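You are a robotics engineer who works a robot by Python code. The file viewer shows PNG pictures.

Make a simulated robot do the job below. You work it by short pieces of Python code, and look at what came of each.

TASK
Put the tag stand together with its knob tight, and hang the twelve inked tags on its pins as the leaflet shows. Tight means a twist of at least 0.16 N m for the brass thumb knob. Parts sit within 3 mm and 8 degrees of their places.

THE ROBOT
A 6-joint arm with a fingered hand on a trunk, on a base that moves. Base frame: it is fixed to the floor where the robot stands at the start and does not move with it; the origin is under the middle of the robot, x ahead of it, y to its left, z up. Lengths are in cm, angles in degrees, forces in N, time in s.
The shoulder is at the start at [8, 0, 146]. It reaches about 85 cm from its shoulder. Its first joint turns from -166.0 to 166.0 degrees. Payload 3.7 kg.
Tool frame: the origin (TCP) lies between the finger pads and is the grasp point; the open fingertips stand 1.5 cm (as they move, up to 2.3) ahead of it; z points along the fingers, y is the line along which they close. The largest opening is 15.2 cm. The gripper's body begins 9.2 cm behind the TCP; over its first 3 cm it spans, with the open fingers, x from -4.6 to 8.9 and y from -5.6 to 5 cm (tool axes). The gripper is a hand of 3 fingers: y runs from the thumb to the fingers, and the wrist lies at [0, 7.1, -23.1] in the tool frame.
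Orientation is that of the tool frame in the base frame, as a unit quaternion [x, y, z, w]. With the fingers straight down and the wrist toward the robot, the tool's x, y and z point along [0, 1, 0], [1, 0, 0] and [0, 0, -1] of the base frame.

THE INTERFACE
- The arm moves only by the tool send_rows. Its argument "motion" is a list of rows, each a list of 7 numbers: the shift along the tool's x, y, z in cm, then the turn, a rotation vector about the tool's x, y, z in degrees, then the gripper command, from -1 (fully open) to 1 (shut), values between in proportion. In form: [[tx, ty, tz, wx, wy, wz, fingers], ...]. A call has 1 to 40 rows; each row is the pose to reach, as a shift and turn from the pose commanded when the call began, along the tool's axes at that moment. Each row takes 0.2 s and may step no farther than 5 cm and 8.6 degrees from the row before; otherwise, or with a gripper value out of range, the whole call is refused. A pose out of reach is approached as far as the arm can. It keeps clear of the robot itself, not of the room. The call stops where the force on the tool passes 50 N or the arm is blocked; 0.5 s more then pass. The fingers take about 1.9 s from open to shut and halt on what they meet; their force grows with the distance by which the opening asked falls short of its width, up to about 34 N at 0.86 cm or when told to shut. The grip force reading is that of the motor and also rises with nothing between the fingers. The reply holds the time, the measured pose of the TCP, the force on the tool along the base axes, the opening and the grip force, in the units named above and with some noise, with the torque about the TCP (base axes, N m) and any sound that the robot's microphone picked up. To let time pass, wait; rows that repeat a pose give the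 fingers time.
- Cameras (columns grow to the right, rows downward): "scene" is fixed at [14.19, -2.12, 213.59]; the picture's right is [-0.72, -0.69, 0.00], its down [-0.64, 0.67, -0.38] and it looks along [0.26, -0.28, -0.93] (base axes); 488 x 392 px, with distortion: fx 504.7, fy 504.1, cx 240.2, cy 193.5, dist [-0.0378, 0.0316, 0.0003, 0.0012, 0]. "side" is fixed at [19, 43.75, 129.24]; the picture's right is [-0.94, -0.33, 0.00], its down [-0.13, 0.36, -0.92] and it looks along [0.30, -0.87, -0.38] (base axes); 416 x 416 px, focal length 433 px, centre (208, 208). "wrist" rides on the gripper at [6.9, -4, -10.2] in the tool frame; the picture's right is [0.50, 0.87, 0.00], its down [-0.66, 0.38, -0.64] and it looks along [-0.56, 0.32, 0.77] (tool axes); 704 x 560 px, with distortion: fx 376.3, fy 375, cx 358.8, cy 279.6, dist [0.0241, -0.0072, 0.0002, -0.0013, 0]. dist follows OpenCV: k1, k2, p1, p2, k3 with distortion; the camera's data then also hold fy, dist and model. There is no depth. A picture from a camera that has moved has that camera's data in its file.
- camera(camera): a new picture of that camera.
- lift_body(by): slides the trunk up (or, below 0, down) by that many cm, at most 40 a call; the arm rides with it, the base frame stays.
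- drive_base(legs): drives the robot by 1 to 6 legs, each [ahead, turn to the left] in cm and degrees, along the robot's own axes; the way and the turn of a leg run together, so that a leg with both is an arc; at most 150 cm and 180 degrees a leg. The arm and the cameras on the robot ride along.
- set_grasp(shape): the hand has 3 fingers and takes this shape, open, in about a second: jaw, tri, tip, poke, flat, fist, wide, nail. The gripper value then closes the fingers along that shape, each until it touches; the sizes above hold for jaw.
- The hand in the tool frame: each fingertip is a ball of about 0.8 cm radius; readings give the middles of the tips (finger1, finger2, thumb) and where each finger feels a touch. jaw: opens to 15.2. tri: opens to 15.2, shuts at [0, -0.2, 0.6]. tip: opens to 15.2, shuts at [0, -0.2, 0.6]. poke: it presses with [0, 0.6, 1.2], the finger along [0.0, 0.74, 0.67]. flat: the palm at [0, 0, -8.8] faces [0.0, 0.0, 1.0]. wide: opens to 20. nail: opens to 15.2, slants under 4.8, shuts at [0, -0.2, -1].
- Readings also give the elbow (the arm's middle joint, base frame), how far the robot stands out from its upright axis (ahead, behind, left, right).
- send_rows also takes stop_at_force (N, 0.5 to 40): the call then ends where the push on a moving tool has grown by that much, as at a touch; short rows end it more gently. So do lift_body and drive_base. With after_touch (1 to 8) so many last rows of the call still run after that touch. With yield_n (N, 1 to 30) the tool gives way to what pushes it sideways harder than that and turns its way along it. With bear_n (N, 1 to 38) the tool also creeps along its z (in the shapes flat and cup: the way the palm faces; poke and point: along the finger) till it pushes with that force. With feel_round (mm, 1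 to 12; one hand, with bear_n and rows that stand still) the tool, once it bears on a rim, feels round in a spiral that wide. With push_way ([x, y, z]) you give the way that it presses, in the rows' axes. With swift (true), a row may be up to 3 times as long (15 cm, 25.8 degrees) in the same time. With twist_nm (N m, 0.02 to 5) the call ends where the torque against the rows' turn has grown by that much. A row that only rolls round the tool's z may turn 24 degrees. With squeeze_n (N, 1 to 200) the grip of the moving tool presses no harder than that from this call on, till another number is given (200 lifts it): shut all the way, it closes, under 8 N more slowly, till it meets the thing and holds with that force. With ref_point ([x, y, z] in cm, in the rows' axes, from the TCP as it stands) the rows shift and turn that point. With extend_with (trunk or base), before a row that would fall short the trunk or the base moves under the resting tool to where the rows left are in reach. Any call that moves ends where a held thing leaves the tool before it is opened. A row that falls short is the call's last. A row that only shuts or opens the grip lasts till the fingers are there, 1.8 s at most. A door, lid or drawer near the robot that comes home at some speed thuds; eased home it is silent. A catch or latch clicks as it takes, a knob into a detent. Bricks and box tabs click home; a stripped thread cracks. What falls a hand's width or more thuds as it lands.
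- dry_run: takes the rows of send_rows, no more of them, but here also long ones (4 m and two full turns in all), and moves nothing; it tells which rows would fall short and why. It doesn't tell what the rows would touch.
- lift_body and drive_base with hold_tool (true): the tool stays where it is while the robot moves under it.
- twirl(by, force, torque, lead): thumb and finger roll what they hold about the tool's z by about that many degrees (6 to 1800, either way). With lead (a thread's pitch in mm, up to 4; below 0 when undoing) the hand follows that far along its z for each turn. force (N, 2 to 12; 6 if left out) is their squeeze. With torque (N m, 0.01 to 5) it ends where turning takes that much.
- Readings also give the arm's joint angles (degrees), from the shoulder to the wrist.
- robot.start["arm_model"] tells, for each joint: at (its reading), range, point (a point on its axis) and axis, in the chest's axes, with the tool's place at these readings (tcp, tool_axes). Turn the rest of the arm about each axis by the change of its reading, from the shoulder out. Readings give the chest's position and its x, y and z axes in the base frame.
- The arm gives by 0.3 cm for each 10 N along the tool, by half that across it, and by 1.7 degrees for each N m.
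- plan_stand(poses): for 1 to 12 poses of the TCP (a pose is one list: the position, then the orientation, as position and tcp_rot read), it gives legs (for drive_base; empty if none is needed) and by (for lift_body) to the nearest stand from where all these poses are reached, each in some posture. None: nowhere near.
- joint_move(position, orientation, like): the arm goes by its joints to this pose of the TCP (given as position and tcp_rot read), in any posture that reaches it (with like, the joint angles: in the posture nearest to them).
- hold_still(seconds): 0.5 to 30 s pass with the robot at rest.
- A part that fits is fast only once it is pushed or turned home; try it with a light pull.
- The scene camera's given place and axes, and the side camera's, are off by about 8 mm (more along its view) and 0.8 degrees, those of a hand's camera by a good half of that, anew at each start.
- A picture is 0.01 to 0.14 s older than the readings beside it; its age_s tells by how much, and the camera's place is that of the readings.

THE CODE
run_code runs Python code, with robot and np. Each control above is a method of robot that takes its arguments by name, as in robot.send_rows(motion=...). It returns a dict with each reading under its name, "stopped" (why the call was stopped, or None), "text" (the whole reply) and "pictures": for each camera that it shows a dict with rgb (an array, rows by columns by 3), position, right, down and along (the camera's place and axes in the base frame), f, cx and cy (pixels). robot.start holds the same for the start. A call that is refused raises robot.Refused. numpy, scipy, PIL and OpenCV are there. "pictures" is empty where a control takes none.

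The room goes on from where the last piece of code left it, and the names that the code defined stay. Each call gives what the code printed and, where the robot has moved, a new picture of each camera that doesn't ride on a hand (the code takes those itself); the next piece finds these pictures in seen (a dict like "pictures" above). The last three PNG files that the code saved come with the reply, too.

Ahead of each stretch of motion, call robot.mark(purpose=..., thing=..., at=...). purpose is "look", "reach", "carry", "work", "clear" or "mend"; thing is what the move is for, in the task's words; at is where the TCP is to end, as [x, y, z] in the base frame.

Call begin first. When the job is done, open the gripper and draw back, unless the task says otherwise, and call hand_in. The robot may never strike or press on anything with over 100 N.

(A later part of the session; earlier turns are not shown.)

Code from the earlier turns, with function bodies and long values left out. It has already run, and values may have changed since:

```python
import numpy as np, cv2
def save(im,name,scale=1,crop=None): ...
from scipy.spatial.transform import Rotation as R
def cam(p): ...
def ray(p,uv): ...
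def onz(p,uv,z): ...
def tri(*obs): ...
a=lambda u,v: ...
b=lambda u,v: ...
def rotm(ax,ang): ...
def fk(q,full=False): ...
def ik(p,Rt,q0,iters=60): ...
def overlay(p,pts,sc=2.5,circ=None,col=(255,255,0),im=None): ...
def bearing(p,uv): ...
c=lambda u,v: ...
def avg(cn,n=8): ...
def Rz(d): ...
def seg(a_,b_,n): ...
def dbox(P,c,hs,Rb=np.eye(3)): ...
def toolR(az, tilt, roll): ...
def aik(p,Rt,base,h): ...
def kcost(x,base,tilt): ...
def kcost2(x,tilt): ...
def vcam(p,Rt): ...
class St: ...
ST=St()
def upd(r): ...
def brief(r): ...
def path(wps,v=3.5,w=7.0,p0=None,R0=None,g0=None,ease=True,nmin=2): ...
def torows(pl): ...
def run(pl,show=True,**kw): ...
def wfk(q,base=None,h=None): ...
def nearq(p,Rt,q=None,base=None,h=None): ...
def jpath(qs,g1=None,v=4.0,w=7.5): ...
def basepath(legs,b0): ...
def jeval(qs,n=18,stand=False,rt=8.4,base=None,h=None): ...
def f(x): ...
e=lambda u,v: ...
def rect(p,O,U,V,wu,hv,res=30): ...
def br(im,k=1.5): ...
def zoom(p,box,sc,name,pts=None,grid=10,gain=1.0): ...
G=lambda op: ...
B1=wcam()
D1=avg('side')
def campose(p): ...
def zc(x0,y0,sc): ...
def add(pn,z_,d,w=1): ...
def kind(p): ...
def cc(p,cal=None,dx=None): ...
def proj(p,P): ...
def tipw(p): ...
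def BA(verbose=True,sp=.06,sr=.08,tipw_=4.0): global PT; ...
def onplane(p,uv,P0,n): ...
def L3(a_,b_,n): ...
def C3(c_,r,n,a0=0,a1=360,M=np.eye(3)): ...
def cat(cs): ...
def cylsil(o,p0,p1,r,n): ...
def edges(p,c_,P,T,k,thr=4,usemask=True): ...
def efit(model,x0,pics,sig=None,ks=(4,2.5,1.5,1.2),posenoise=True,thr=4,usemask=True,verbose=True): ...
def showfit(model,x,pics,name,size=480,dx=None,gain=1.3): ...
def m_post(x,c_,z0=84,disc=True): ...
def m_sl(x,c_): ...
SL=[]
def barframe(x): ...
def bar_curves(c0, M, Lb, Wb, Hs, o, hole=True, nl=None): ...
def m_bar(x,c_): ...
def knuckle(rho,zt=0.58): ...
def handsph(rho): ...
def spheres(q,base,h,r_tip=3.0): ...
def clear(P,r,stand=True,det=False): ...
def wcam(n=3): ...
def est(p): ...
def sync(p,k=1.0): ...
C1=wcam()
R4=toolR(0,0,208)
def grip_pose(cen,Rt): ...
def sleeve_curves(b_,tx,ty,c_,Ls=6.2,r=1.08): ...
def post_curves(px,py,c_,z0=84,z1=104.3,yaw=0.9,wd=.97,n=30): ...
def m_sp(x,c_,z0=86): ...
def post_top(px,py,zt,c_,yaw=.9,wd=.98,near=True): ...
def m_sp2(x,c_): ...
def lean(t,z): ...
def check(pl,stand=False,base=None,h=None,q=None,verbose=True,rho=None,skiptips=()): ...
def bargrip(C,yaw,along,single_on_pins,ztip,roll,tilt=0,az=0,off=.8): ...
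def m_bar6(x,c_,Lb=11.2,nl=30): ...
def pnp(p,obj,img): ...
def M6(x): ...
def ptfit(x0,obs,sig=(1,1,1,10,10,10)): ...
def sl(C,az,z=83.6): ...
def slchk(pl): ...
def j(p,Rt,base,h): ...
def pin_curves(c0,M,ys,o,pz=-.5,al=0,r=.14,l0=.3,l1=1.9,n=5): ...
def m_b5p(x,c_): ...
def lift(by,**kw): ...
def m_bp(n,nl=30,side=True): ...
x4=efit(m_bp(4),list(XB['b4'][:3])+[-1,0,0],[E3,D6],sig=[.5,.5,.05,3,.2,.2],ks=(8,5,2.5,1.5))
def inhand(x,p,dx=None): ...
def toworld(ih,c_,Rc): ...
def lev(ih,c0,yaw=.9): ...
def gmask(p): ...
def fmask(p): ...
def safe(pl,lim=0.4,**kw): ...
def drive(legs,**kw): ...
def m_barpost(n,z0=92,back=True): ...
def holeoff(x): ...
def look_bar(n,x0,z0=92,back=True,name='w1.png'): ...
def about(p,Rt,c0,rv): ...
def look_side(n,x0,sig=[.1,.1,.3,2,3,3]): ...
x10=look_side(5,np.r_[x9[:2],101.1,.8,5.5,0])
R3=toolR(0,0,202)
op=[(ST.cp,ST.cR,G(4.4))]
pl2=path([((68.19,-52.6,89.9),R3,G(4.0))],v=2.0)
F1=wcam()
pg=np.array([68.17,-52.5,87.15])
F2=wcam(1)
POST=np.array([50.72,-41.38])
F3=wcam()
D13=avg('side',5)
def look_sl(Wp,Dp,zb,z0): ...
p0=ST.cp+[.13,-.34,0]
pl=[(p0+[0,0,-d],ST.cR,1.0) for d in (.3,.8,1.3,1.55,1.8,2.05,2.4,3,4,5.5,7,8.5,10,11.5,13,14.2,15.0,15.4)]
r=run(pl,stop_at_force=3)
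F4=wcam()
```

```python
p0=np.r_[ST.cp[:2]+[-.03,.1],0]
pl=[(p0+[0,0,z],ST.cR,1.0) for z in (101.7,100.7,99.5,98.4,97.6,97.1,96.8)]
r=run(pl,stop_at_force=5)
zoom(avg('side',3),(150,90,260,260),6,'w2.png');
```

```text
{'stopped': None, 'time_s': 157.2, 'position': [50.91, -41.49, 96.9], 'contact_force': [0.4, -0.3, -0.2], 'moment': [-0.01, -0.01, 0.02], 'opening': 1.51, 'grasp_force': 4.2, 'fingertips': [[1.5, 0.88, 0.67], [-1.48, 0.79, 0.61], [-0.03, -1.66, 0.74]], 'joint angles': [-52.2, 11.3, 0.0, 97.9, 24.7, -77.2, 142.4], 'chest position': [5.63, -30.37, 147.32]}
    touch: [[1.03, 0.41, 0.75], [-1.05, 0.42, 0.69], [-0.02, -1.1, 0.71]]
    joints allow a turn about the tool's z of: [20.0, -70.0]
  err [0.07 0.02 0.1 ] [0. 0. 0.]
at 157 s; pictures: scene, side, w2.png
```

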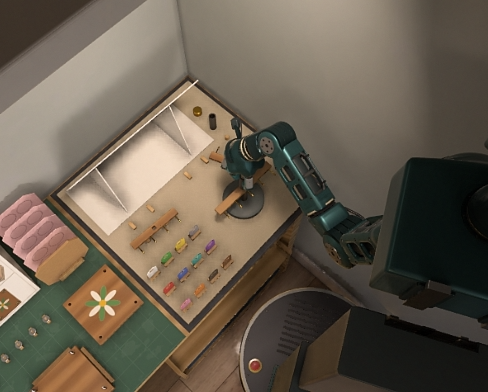

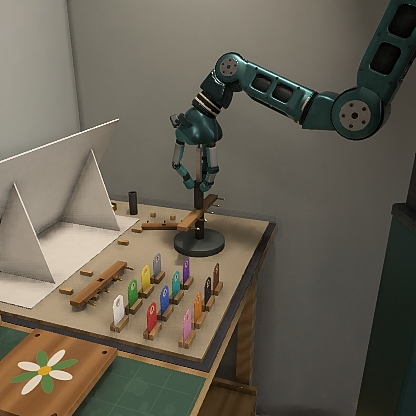

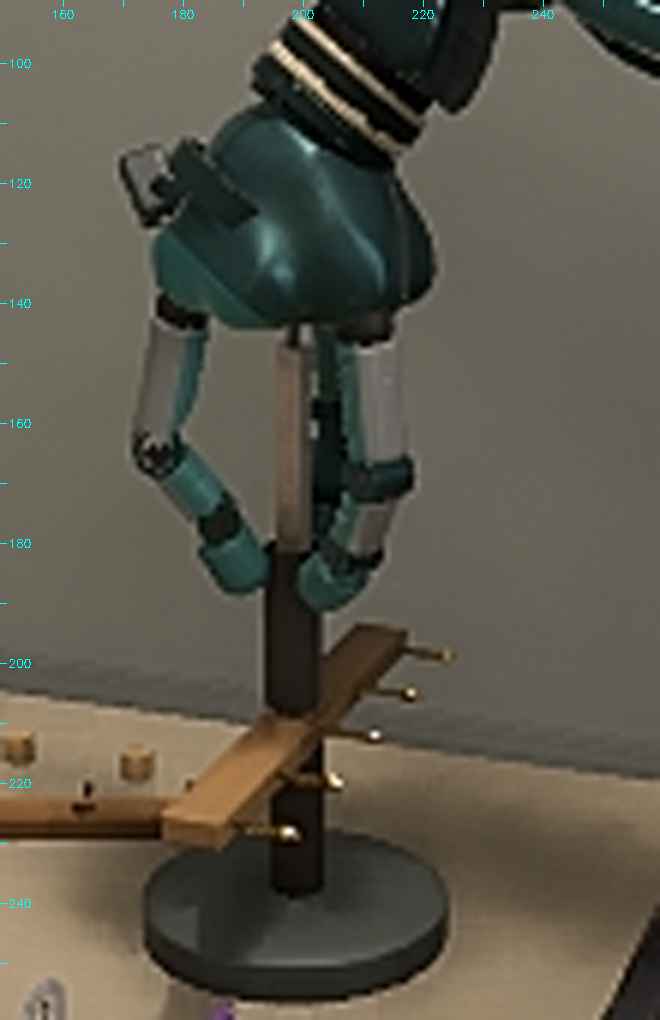

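```python
EXTRA={'tags':([47,-16.6,84],[6.5,9.5,3.1])}
P4,R4b=bargrip(x4[:2],x4[3],0,True,82.6,240+x4[3],off=.85);print(P4)
op=[(ST.cp,ST.cR,G(4.4))]
pl=path([(ST.cp+[0,0,6],ST.cR),(ST.cp+[1.5,1.5,11.2],toolR(0,0,211)),((58,-29,107),toolR(0,0,227)),((61.5,-19.5,99.5),R4b)],g0=G(4.4),v=3.5)
safe(pl,stand=1)
pl2=path([(P4+[0,0,2.3],R4b)],p0=pl[-1][0]-[0,0,12],R0=R4b,g0=G(4.4),v=1.5)
q=check(pl2,stand=1,h=ST.h-12,q=nearq(*pl[-1][:2]));check([(P4,R4b,G(4.4))],h=ST.h-12,stand=1,q=q)
print(j(*bargrip(POST,.9,0,True,106.4,240.9),ST.base,147.4))
```

```text
[ 63.21707324 -17.71517843  83.2       ]
13 rows; qmin [-78.  12.   0.  61.  24. -97. 134.] qmax [-52.  37.   0. 110.  28. -69. 150.] end [-78.  37.   0.  61.  28. -69. 134.] 
   {'easel': (3.2, 19, 12), 'post': (1.2, 39, 0)}
5 rows; qmin [-79.  38.   0.  44.  28. -68. 130.] qmax [-78.  44.   0.  59.  30. -59. 133.] end [-79.  44.   0.  44.  30. -59. 130.] 
   {'easel': (5.1, 20, 4), 'table': (3.0, 48, 4), 'tags': (3.3, 37, 0)}
1 rows; qmin [-79.  45.   0.  35.  32. -53. 125.] qmax [-79.  45.   0.  35.  32. -53. 125.] end [-79.  45.   0.  35.  32. -53. 125.] 
   {'table': (0.7, 48, 0), 'tags': (2.8, 35, 0)}
[-49.0, 24.0, 0.0, 102.0, 41.0, -108.0, 124.0]
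at 157 s; pictures: none, as the robot has not moved
```

```python
robot.mark(purpose='clear',thing='second sleeve',at=list(ST.cp+[0,0,10]))
run(op,show=False)
robot.mark(purpose='reach',thing='middle bar (4 pins)',at=list(P4))
run(pl,show=False);F5=wcam()
lift(-11.7)
pl2=path([(P4+[0,0,2.3],R4b)],v=1.5);safe(pl2,stand=1)
run(pl2);F6=wcam()
x4=efit(m_bp(4),x4,[F6,F5,seen['side']],sig=[.3,.3,.1,1,.1,.1],ks=(6,3,1.5));showfit(m_bp(4),x4,[F6,F5],'w1.png',740,dx=efit.dx);print(efit.dx.round(2),est(F6)[0])
```

```text
lift None 135.58 [ 61.42 -19.36  87.98] [-0.08  0.14  0.22]
5 rows; qmin [-79.  38.   0.  44.  28. -68. 129.] qmax [-78.  43.   0.  59.  30. -59. 133.] end [-79.  43.   0.  44.  30. -59. 129.] 
   {'easel': (5.1, 20, 4), 'table': (3.0, 48, 4), 'tags': (3.4, 37, 0)}
{'stopped': None, 'time_s': 164.9, 'position': [62.88, -17.47, 85.6], 'contact_force': [-0.1, -0.3, 0.4], 'moment': [-0.04, -0.02, -0.01], 'opening': 4.28, 'grasp_force': 0.1, 'fingertips': [[2.57, 1.49, 0.62], [-2.57, 1.49, 0.61], [-0.05, -3.05, 0.62]], 'joint angles': [-79.5, 43.3, 0.0, 44.7, 29.6, -59.7, 129.8], 'chest position': [5.7, -30.33, 135.58]}
    joints allow a turn about the tool's z of: [30.0, -20.0]
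  err [-0.34  0.25  0.1 ] [-0.04  0.25  0.49]
x [62.409, -17.643, 83.053, -3.192, -0.002, -0.275] 
 sd [0.043, 0.044, 0.04, 0.073, 0.075, 0.095] [(72, 156, 0.29), (153, 156, 0.26), (147, 156, 0.15)]
[[-0.01 -0.    0.    0.    0.01 -0.  ]
 [ 0.01 -0.01  0.03 -0.05  0.02  0.02]
 [-0.01 -0.01  0.01 -0.   -0.    0.  ]] [ 62.97410144 -17.4541184   85.60965017]
at 165 s; pictures: scene, side, w1.png
```

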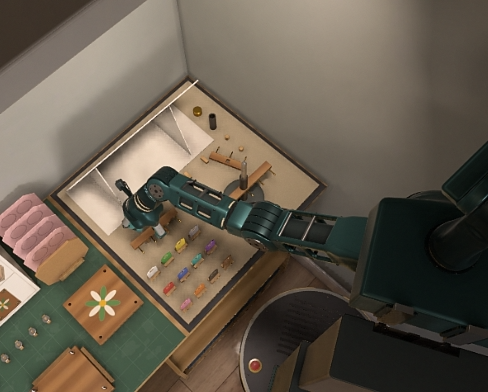

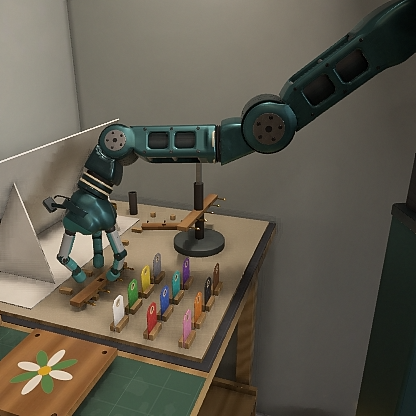

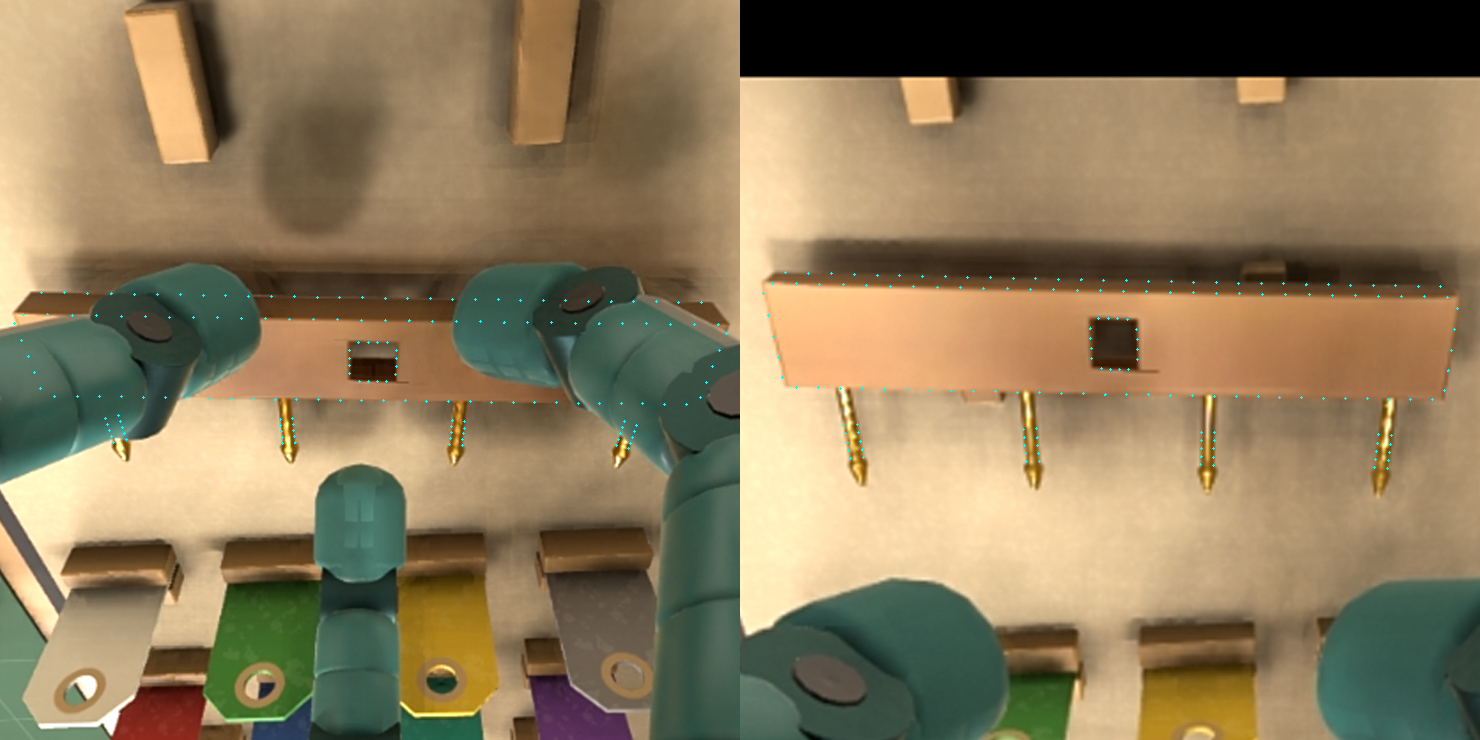

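```python
sync(F6,.8)
P4,R4b=bargrip(x4[:2],x4[3],.25,True,82.66,240+x4[3],off=.85)
r=run([(P4+[0,0,d],R4b,G(4.4)) for d in (1.6,1.0,.5,.15,0)],stop_at_force=3)
if not r['stopped']:
    r=run([(ST.cp,ST.cR,G(2.9))]*3,squeeze_n=200)
F7=wcam();zoom(F7,(130,170,570,380),3.3,'w1.png',gain=1.2);
```

```text
{'stopped': None, 'time_s': 166.4, 'position': [63.18, -17.49, 83.25], 'contact_force': [0.1, 0.1, 1.1], 'moment': [-0.05, -0.01, 0.0], 'opening': 4.28, 'grasp_force': 0.0, 'fingertips': [[2.57, 1.49, 0.62], [-2.57, 1.49, 0.61], [-0.05, -3.05, 0.62]], 'joint angles': [-79.5, 46.0, 0.0, 33.7, 32.2, -52.3, 125.2], 'chest position': [5.71, -30.33, 135.58]}
    joints allow a turn about the tool's z of: [30.0, -10.0]
  err [-0.09 -0.05 -0.01] [-0.04  0.25  0.09]
{'stopped': None, 'time_s': 167.9, 'position': [63.19, -17.49, 83.25], 'contact_force': [0.1, 0.8, 0.2], 'moment': [-0.01, -0.03, -0.01], 'opening': 2.89, 'grasp_force': 2.6, 'fingertips': [[1.27, 0.82, 0.3], [-2.15, 1.2, 0.49], [-0.04, -1.81, 0.36]], 'joint angles': [-79.5, 46.0, 0.0, 33.8, 32.2, -52.3, 125.2], 'chest position': [5.72, -30.33, 135.58]}
    mean force: [0.08, -0.07, 0.06]
    touch: [[0.99, 1.04, 0.36], [-1.46, 0.88, 0.64], [-0.52, -1.54, 0.55]]
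    joints allow a turn about the tool's z of: [30.0, -10.0]
  err [-0.08 -0.05 -0.01] [-0.08  0.14  0.06]
at 168 s; pictures: scene, side, w1.png
```

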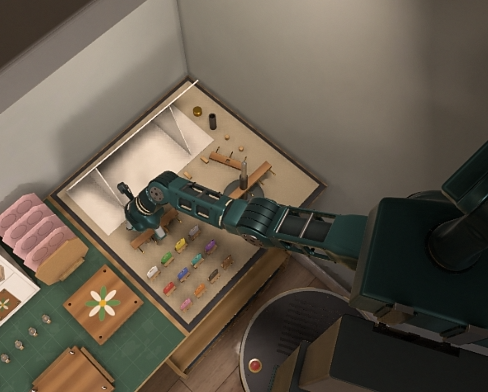

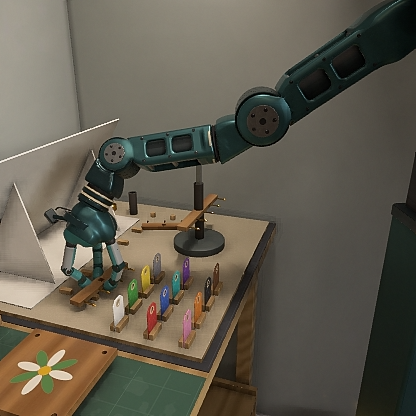

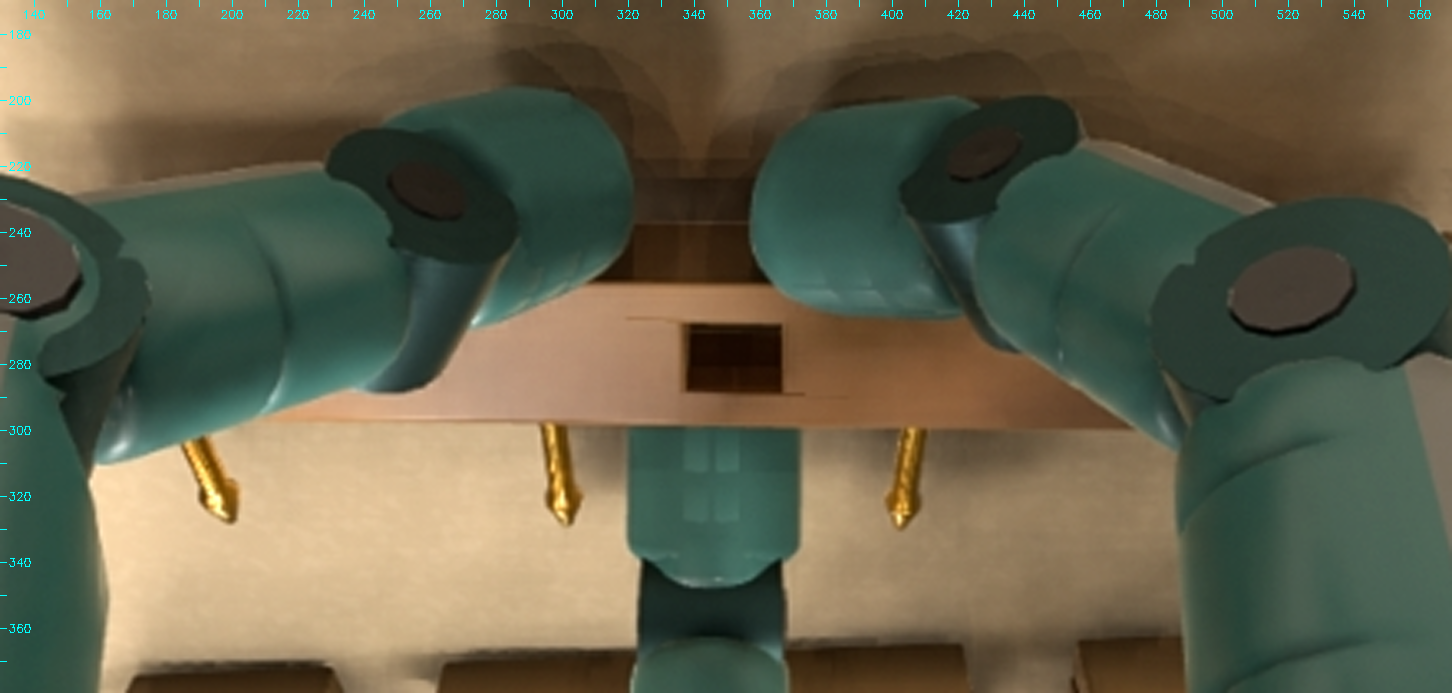

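```python
def gmask(p):
    c_=cc(p);tp,Rt=campose(p);m=np.zeros(p['rgb'].shape[:2],np.uint8)
    for i in (0,2):
        t=p['tips'][i];rho=np.hypot(*t[:2]);d=np.r_[t[:2]/rho,0];kn=knuckle(rho,t[2]);f=lambda x:d*x[0]+[0,0,x[1]]
        P=np.vstack([seg(f([4.3,-7.5]),f(kn),12),seg(f(kn),f([rho+.8,t[2]-1.0]),14)])@Rt.T+tp
        u=proj(c_,P);D=np.linalg.norm(P-c_['position'],axis=1);Z=(P-c_['position'])@c_['along']
        for uu,z,dd in zip(u,Z,D): cv2.circle(m,(int(uu[0]),int(uu[1])),int(376*.9/z*np.sqrt(dd/z)),1,-1)
    return m>0
def _fm(p):
    im=p['rgb'].astype(float);m=(im[...,1]>im[...,0]*1.3+3)&(im[...,2]>im[...,0]*1.12)&(im[...,1]<im[...,0]*2.6+10)
    m=cv2.morphologyEx(m.astype(np.uint8),cv2.MORPH_OPEN,np.ones((5,5)))
    return cv2.dilate(m,np.ones((5,5)))>0
D14=avg('side',4)
x=efit(m_bp(4),x4+[-.2,0,.1,0,0,-5],[F7,D14],sig=[.3,.3,.3,2,2,8],ks=(10,6,3,1.5));showfit(m_bp(4),x,[F7,D14],'w1.png',740,dx=efit.dx)
```

```text
x [62.197, -17.696, 83.144, -3.697, 0.271, -4.629] 
 sd [0.055, 0.056, 0.056, 0.134, 0.118, 0.389] [(67, 156, 0.26), (135, 156, 0.22)]
at 168 s; pictures: w1.png
```

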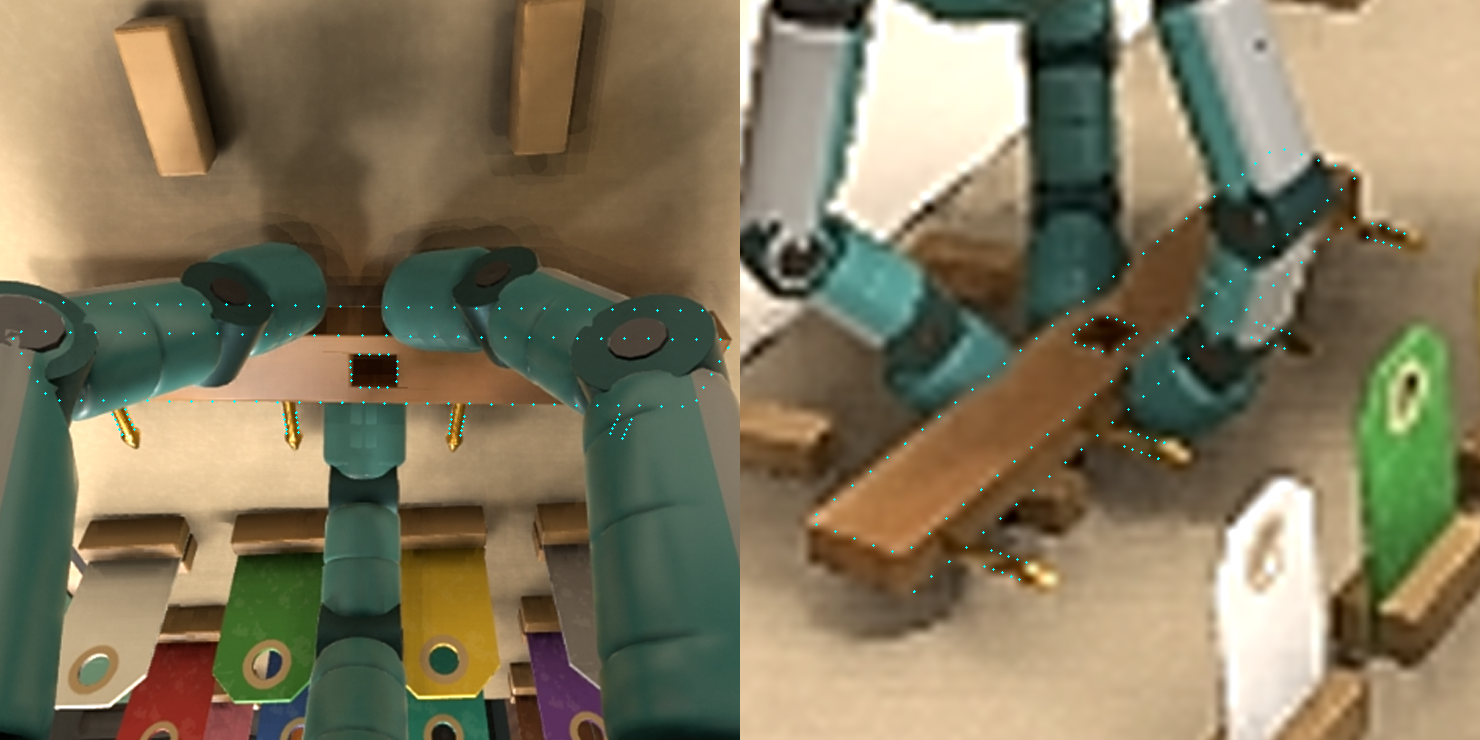

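```python
IH=inhand(x,F7);sync(F7,.6)
robot.mark(purpose='carry',thing='middle bar (4 pins)',at=[51.6,-41.2,97.3])
g=ST.g
pl=path([(ST.cp+[0,0,1.5],ST.cR),lev(IH,[61,-19,89],-2),lev(IH,[59,-23,95],0)],v=2.2);safe(pl,stand=1)
run(pl);F8=wcam();D15=avg('side',3)
x=efit(m_bp(4),toworld(IH,*campose(F8)),[F8,D15],sig=[.3,.3,.3,2,2,8],ks=(10,6,3,1.5));showfit(m_bp(4),x,[F8,D15],'w1.png',740,dx=efit.dx)
```

```text
9 rows; qmin [-79.  40.   0.  37.  29. -89. 127.] qmax [-74.  45.   0.  73.  31. -55. 137.] end [-74.  40.   0.  73.  30. -89. 137.] 
   {'easel': (3.1, 20, 6), 'table': (1.4, 48, 0), 'tags': (3.3, 35, 0)}
{'stopped': None, 'time_s': 170.2, 'position': [59.83, -22.99, 95.0], 'contact_force': [-0.2, -0.5, -0.7], 'moment': [-0.02, 0.0, -0.05], 'opening': 2.96, 'grasp_force': 6.4, 'fingertips': [[1.39, 0.85, 0.33], [-1.92, 1.08, 0.56], [0.03, -1.7, 0.33]], 'joint angles': [-73.8, 39.3, 0.0, 73.6, 29.9, -89.4, 137.0], 'chest position': [5.72, -30.33, 135.58]}
    touch: [[1.09, 0.95, 0.32], [-1.4, 0.84, 0.55], [-0.28, -1.6, 0.38]]
    joints allow a turn about the tool's z of: [30.0, -70.0]
  err [-0.12 -0.19  0.08] [-0.21 -0.18 -0.02]
x [59.079, -23.142, 94.954, -0.524, 0.167, 1.682] 
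 sd [0.054, 0.058, 0.055, 0.144, 0.113, 0.43] [(57, 156, 0.21), (133, 156, 0.25)]
at 170 s; pictures: scene, side, w1.png
```

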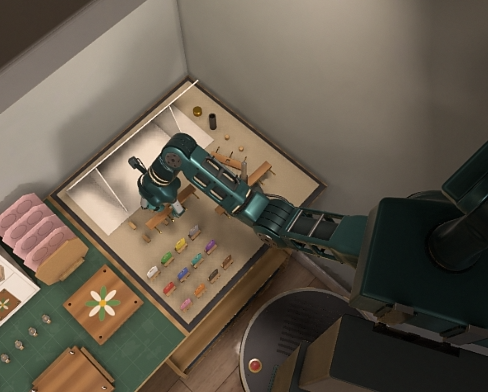

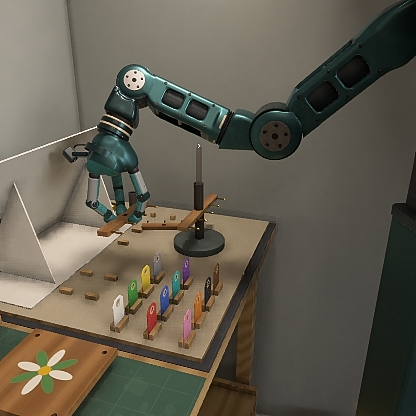

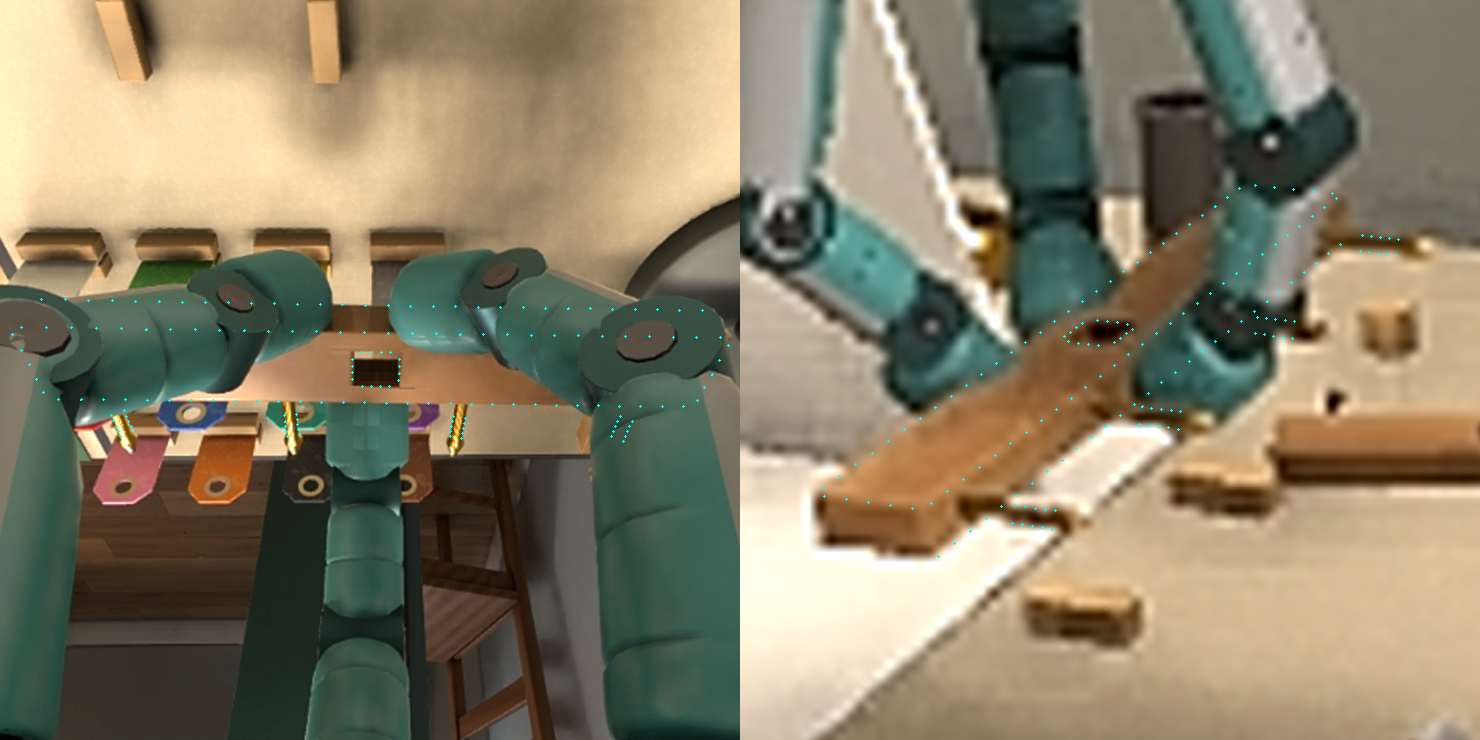

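```python
IH=inhand(x,F8);sync(F8,.6)
lift(12.0)
pl=path([lev(IH,[54.5,-36,108],.5),lev(IH,[51.2,-40.9,107.6],.9),lev(IH,[*POST,106.7],.9)],v=2.8);safe(pl,stand=1)
run(pl)
x6,F9,D16=look_bar(4,np.r_[toworld(IH,ST.p,ST.R),POST,104.42],z0=97)
```

```text
lift None 147.51 [ 59.77 -22.97 106.81] [-0.13 -0.08 -0.05]
10 rows; qmin [ -73.   25.    0.   75.   30. -110.  124.] qmax [-50.  39.   0.  99.  40. -90. 137.] end [ -50.   25.    0.   99.   40. -110.  124.] 
   {'post': (0.4, 39, 9)}
{'stopped': None, 'time_s': 174.8, 'position': [51.37, -41.16, 106.76], 'contact_force': [0.2, 0.1, -0.4], 'moment': [0.04, 0.02, -0.03], 'opening': 2.9, 'grasp_force': 2.0, 'fingertips': [[1.76, 0.96, 0.66], [-1.89, 1.15, 0.6], [0.07, -2.21, 0.41]], 'joint angles': [-50.2, 24.8, 0.0, 99.7, 40.0, -109.7, 124.7], 'chest position': [5.73, -30.43, 147.51]}
    touch: [[1.36, 1.17, 0.66], [-1.33, 0.76, 0.59], [-0.34, -1.98, 0.48]]
    joints allow a turn about the tool's z of: [50.0, -10.0]
  err [-0.16 -0.02  0.12] [ 0.19 -0.14 -0.42]
x [51.215, -41.438, 107.267, 1.061, 2.879, -11.991, 50.807, -41.342, 104.479] 
 sd [0.065, 0.059, 0.066, 0.157, 0.155, 0.575, 0.071, 0.06, 0.046] [(127, 267, 0.26)]
  offset [ 0.614 -0.043  1.811]
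x [50.694, -41.467, 106.503, 0.306, 3.959, 3.737, 50.746, -41.398, 104.45] 
 sd [0.045, 0.05, 0.039, 0.098, 0.089, 0.32, 0.049, 0.051, 0.041] [(134, 267, 0.3), (242, 261, 0.25), (210, 251, 0.15)]
  offset [-0.117 -0.     1.058]
at 175 s; pictures: scene, side, w1.png
```

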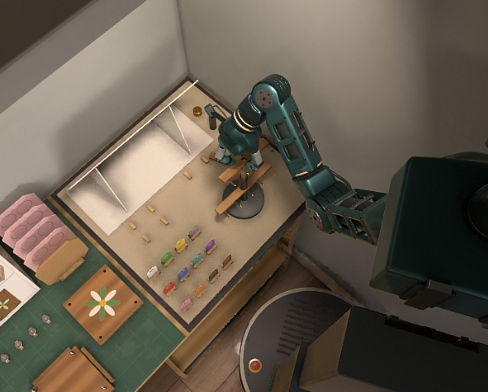

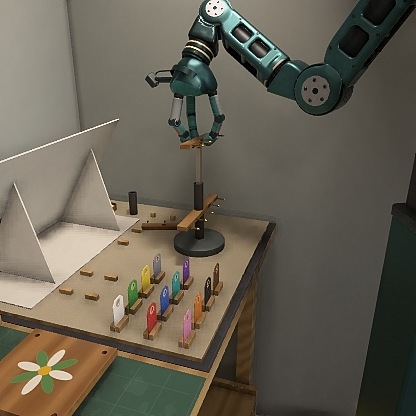

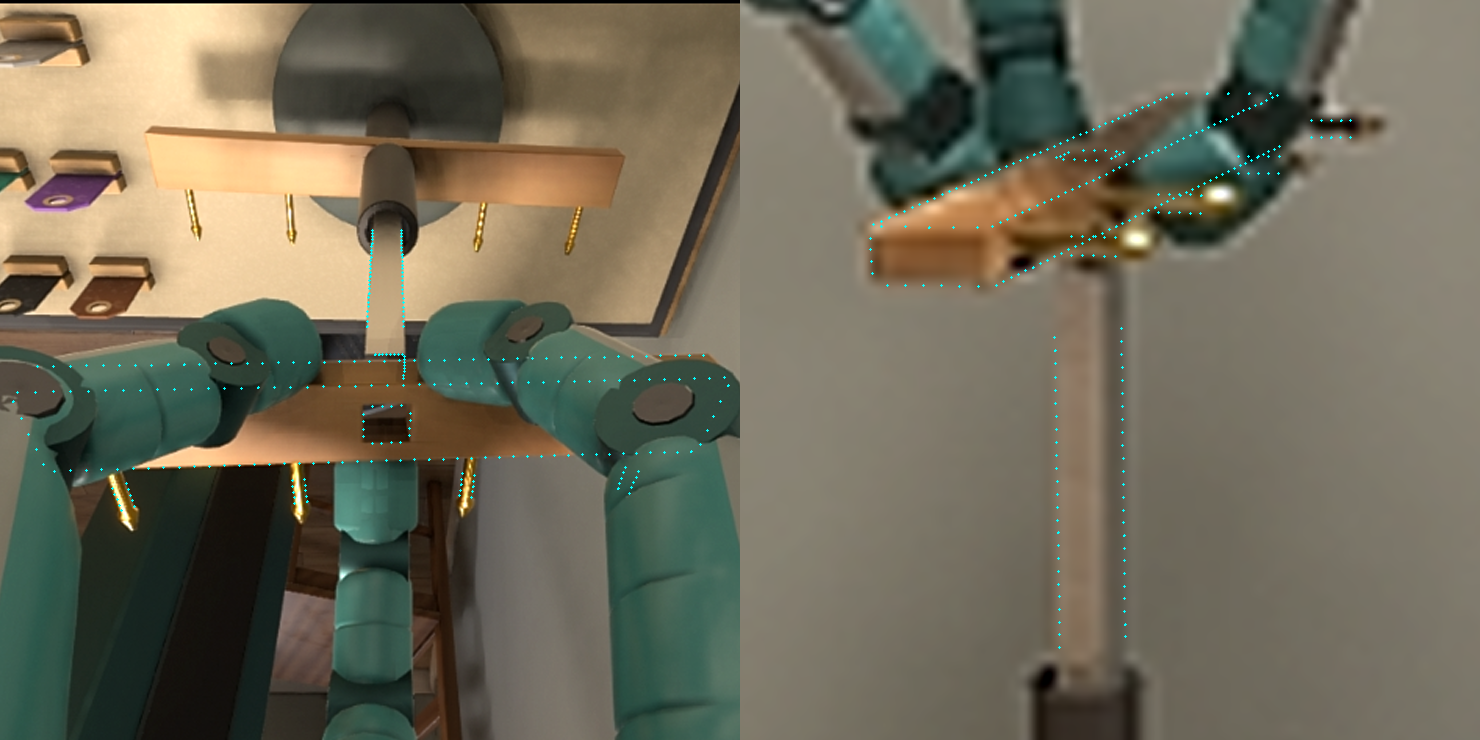

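```python
def correct(x,dz,fr=(.35,.7,1),yaw=.9,gain=1.0):
    off=holeoff(x);c0=np.array(x[:3])+M6(x)@[0,0,-1];rv=np.degrees(R.from_matrix(Rz(yaw)@M6(x).T).as_rotvec());pl=[]
    for f_ in fr:
        f2=min(1,f_*1.4);p0,R0_=about(ST.cp,ST.cR,c0,rv*f2);pl.append((p0+np.r_[-off[:2]*f2*gain,dz*f_],R0_,ST.g))
    return pl
pl=correct(x6,-.72,(.25,.5,.75,1));check(pl,stand=1)
r=run(pl,stop_at_force=2)
x7,F10,D17=look_bar(4,np.r_[POST,105.78,.9,0,0,POST,104.43],z0=97)
```

```text
4 rows; qmin [ -52.   22.    0.  101.   36. -109.  121.] qmax [ -51.   24.    0.  103.   38. -107.  123.] end [ -52.   22.    0.  103.   36. -107.  121.] 
   {'post': (-0.0, 39, 2)}
{'stopped': None, 'time_s': 176.1, 'position': [51.5, -40.92, 106.12], 'contact_force': [1.1, 0.7, 0.3], 'moment': [-0.01, 0.01, -0.03], 'opening': 2.68, 'grasp_force': 1.5, 'fingertips': [[1.71, 0.87, 0.47], [-1.89, 1.15, 0.6], [-0.02, -1.99, 0.5]], 'joint angles': [-52.3, 21.9, 0.0, 103.5, 35.7, -107.3, 121.7], 'chest position': [5.75, -30.45, 147.51]}
    touch: [[1.26, 1.12, 0.47], [-1.52, 0.8, 0.56], [-0.3, -1.79, 0.49]]
    joints allow a turn about the tool's z of: [60.0, -10.0]
  err [-0.07  0.13  0.16] [-0.01 -0.16 -0.07]
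x [50.688, -41.281, 105.869, 1.203, -1.924, -2.105, 50.771, -41.399, 104.43] 
 sd [0.062, 0.059, 0.067, 0.152, 0.16, 0.482, 0.084, 0.061, 0.05] [(112, 267, 0.18)]
  offset [-0.046  0.086  0.44 ]
x [50.764, -41.291, 105.911, 1.263, -1.962, -3.135, 50.691, -41.427, 104.43] 
 sd [0.045, 0.05, 0.052, 0.096, 0.095, 0.36, 0.049, 0.051, 0.05] [(113, 267, 0.24), (245, 261, 0.19), (211, 251, 0.27)]
  offset [0.128 0.103 0.483]
at 176 s; pictures: scene, side, w1.png
```

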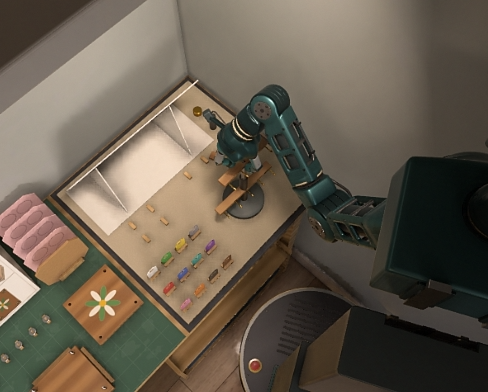

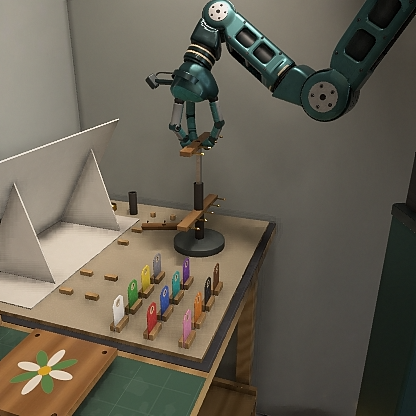

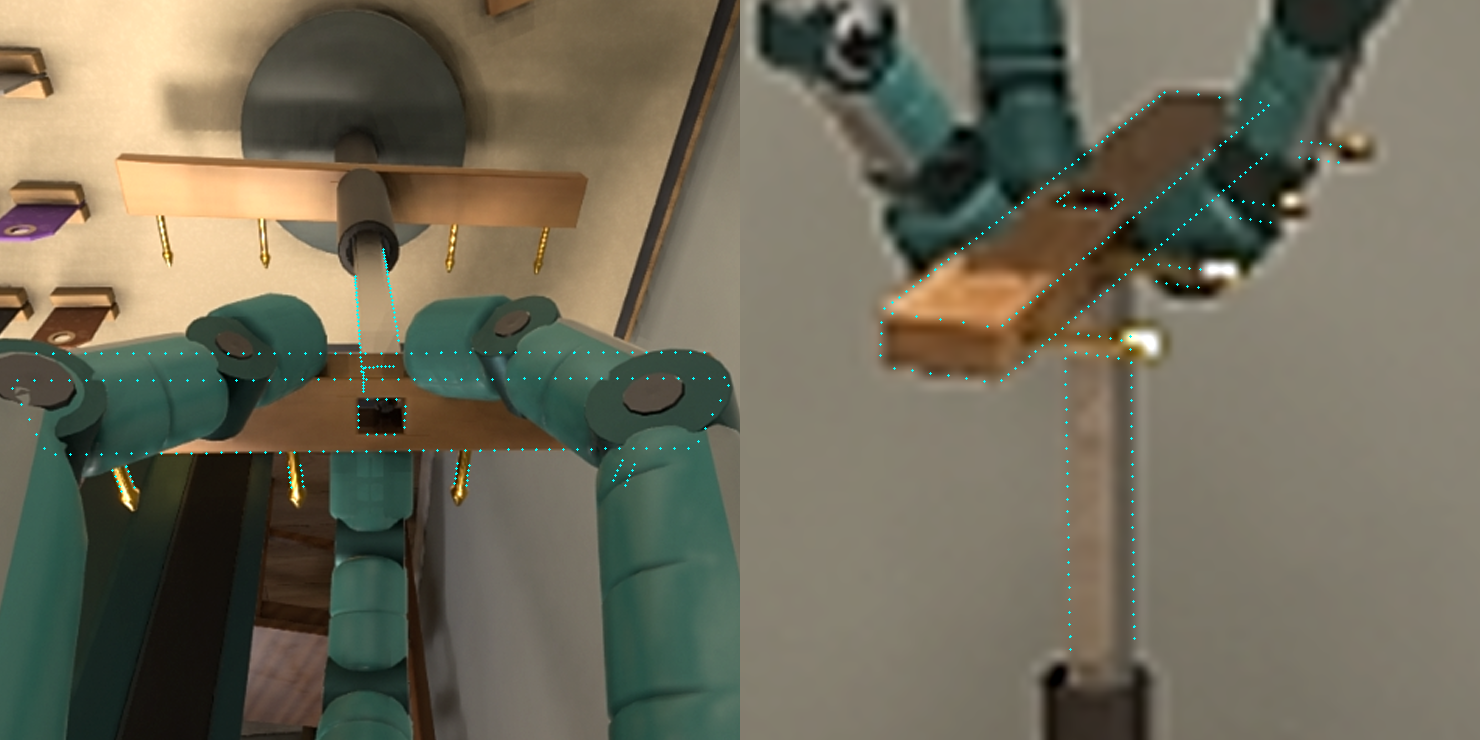

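```python
import inspect
x7,Wp,Dp=look_bar(4,x7,97)
print(x7.round(2))
save(Dp,'d.png') if False else None
zoom(Dp,(130,100,330,300),4,'d.png')
```

```text
x [50.694, -41.279, 105.862, 1.218, -1.928, -2.19, 50.73, -41.403, 104.443] 
 sd [0.062, 0.059, 0.062, 0.151, 0.16, 0.482, 0.071, 0.061, 0.046] [(114, 267, 0.19)]
  offset [0.003 0.091 0.421]
x [50.763, -41.285, 105.951, 1.268, -1.97, -3.391, 50.696, -41.421, 104.401] 
 sd [0.045, 0.05, 0.042, 0.096, 0.095, 0.363, 0.048, 0.051, 0.042] [(116, 267, 0.27), (244, 261, 0.19), (210, 251, 0.27)]
  offset [0.128 0.103 0.553]
[ 50.76 -41.28 105.95   1.27  -1.97  -3.39  50.7  -41.42 104.4 ]
at 176 s; pictures: w1.png, d.png
```

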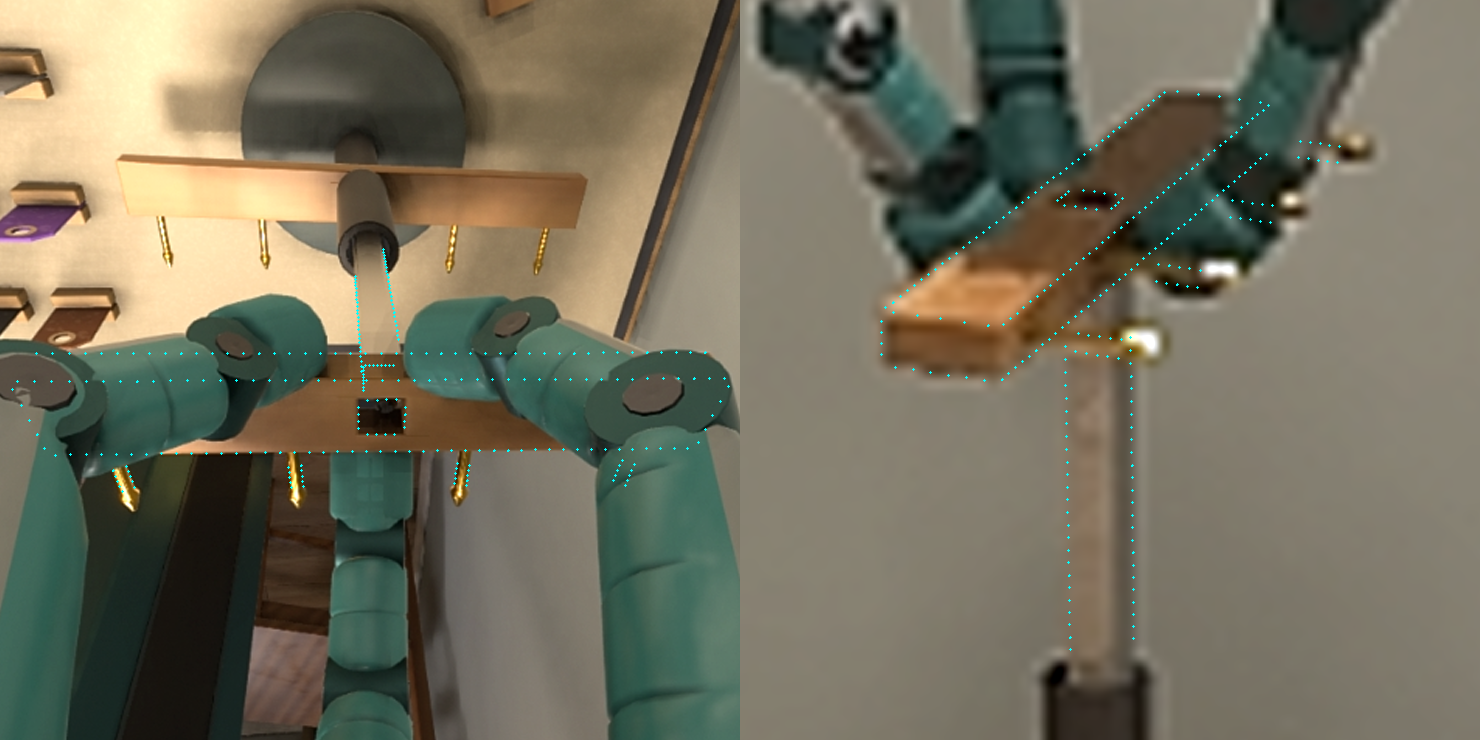

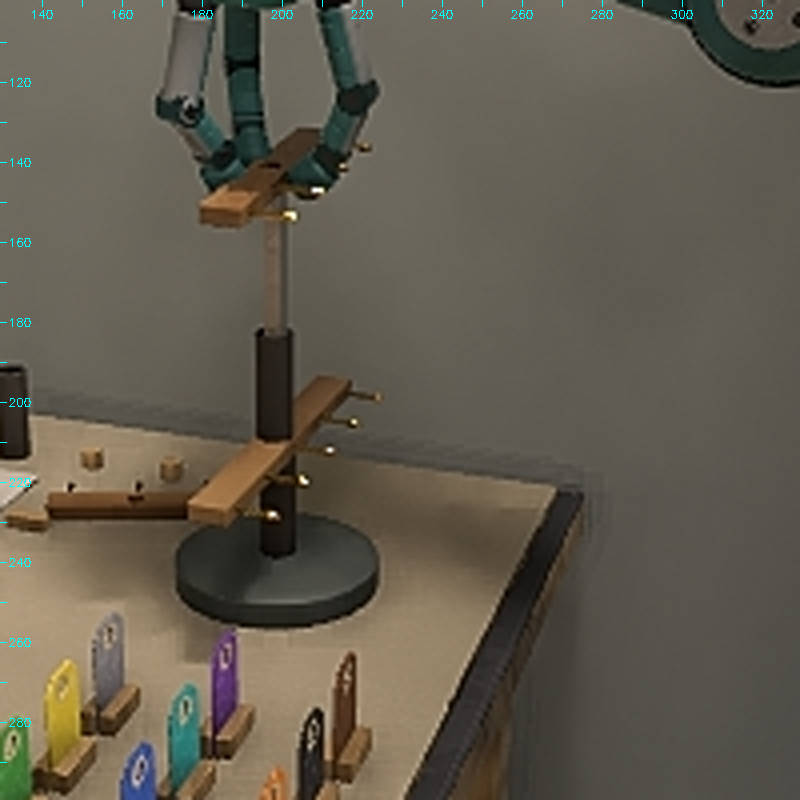

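```python
Wp=wcam(6)
c_=cc(Wp)
u=proj(c_,np.array([x7[:3]]))[0];print(u, Wp['rgb'].shape)
u=u.astype(int)
zoom(Wp,(u[0]-45,u[1]-55,u[0]+45,u[1]+35),10,'w2.png',gain=2.0)
print(ST.r['text'])
```

```text
[352.83101241 270.94070811] (560, 704, 3)
time_s: 176.1
position: [51.5, -40.92, 106.12]
tcp_rot: [0.97, -0.239, 0.019, 0.038]
contact_force: [1.1, 0.7, 0.3]
moment: [-0.01, 0.01, -0.03]
opening: 2.68
grasp_force: 1.5
shape: jaw
fingertips: [[1.71, 0.87, 0.47], [-1.89, 1.15, 0.6], [-0.02, -1.99, 0.5]]
touch: [[1.26, 1.12, 0.47], [-1.52, 0.8, 0.56], [-0.3, -1.79, 0.49]]
joint angles: [-52.3, 21.9, 0.0, 103.5, 35.7, -107.3, 121.7]
elbow: [25.05, -40.6, 116.75]
joints allow a turn about the tool's z of: [60.0, -10.0]
trunk travel left (down, up): [-83.7, 0.3]
robot x, y, heading: [5.67, -30.47, -63.5]
stands out: [37.8, 26.8, 46.9, 30.4]
chest position: [5.75, -30.45, 147.51]
chest axes: [[0.4431, -0.8965, 0.0], [0.8965, 0.4431, -0.0002], [0.0002, 0.0001, 1.0]]
at 176 s; pictures: w2.png
```

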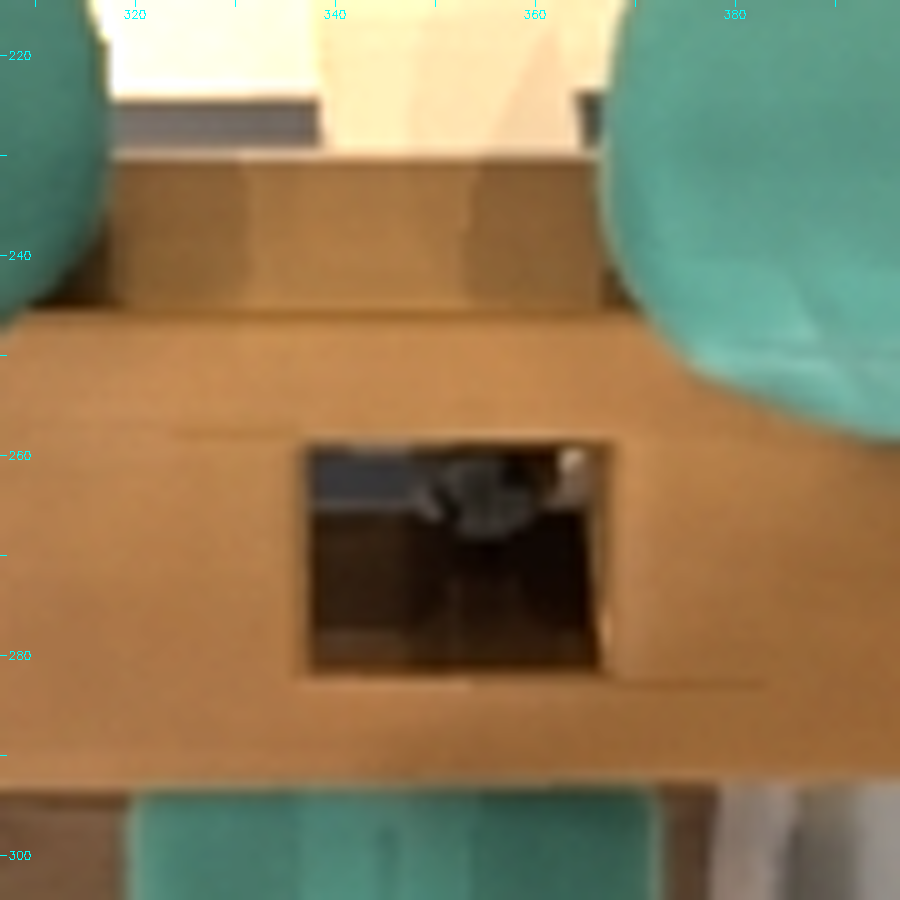

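```python
xx=x7.copy();xx[5]=-2.8;xx[0]-=0.05
print(holeoff(xx))
robot.mark(purpose='carry',thing='middle bar',at=[51.3,-41.3,97.4])
pl=correct(xx,-1.2,fr=(.15,.3,.5,.75,1),yaw=0.6)
pl=[(p,Rt,g) for p,Rt,g in pl]
# do the sideways correction first, then sink
off=holeoff(xx);c0=np.array(xx[:3])+M6(xx)@[0,0,-1];rv=np.degrees(R.from_matrix(Rz(.6)@M6(xx).T).as_rotvec());pl=[]
for f2,dz in ((.5,-.05),(1,-.15),(1,-.4),(1,-.7),(1,-1.0),(1,-1.3)):
    p0,R0_=about(ST.cp,ST.cR,c0,rv*f2);pl.append((p0+np.r_[-off[:2]*f2*.8,dz],R0_,ST.g))
r=run(pl,stop_at_force=2.5)
x0=xx.copy();x0[:3]+=[-.06,-.1,ST.p[2]-106.12];x0[3:6]=[.6,0,0]
x8,Wp,Dp=look_bar(4,x0,97)
```

```text
[0.06726075 0.10252124 0.55228734]
{'stopped': None, 'time_s': 177.8, 'position': [51.39, -41.07, 104.6], 'contact_force': [-2.2, 0.3, -0.5], 'moment': [-0.03, -0.01, -0.03], 'opening': 3.07, 'grasp_force': 4.0, 'fingertips': [[1.7, 0.95, 0.53], [-1.97, 1.11, 0.57], [0.01, -2.12, 0.53]], 'joint angles': [-51.4, 22.9, 0.0, 98.2, 36.9, -106.4, 121.4], 'chest position': [5.65, -30.39, 147.58]}
    touch: [[1.28, 1.16, 0.48], [-1.37, 0.81, 0.59], [-0.42, -1.94, 0.56]]
    joints allow a turn about the tool's z of: [50.0, -10.0]
  err [-0.18  0.11 -0.02] [ 0.23 -0.01  0.04]
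x [50.647, -41.551, 104.471, 0.484, 2.419, -0.709, 50.738, -41.505, 104.473] 
 sd [0.061, 0.059, 0.057, 0.134, 0.146, 0.457, 0.072, 0.059, 0.045] [(142, 267, 0.23)]
  offset [-0.079 -0.003 -1.002]
x [50.724, -41.527, 104.532, 0.861, 1.813, -0.075, 50.741, -41.486, 104.454] 
 sd [0.045, 0.05, 0.039, 0.092, 0.095, 0.357, 0.049, 0.05, 0.039] [(138, 267, 0.27), (240, 261, 0.21), (205, 251, 0.26)]
  offset [-0.016 -0.009 -0.922]
at 178 s; pictures: scene, side, w1.png
```

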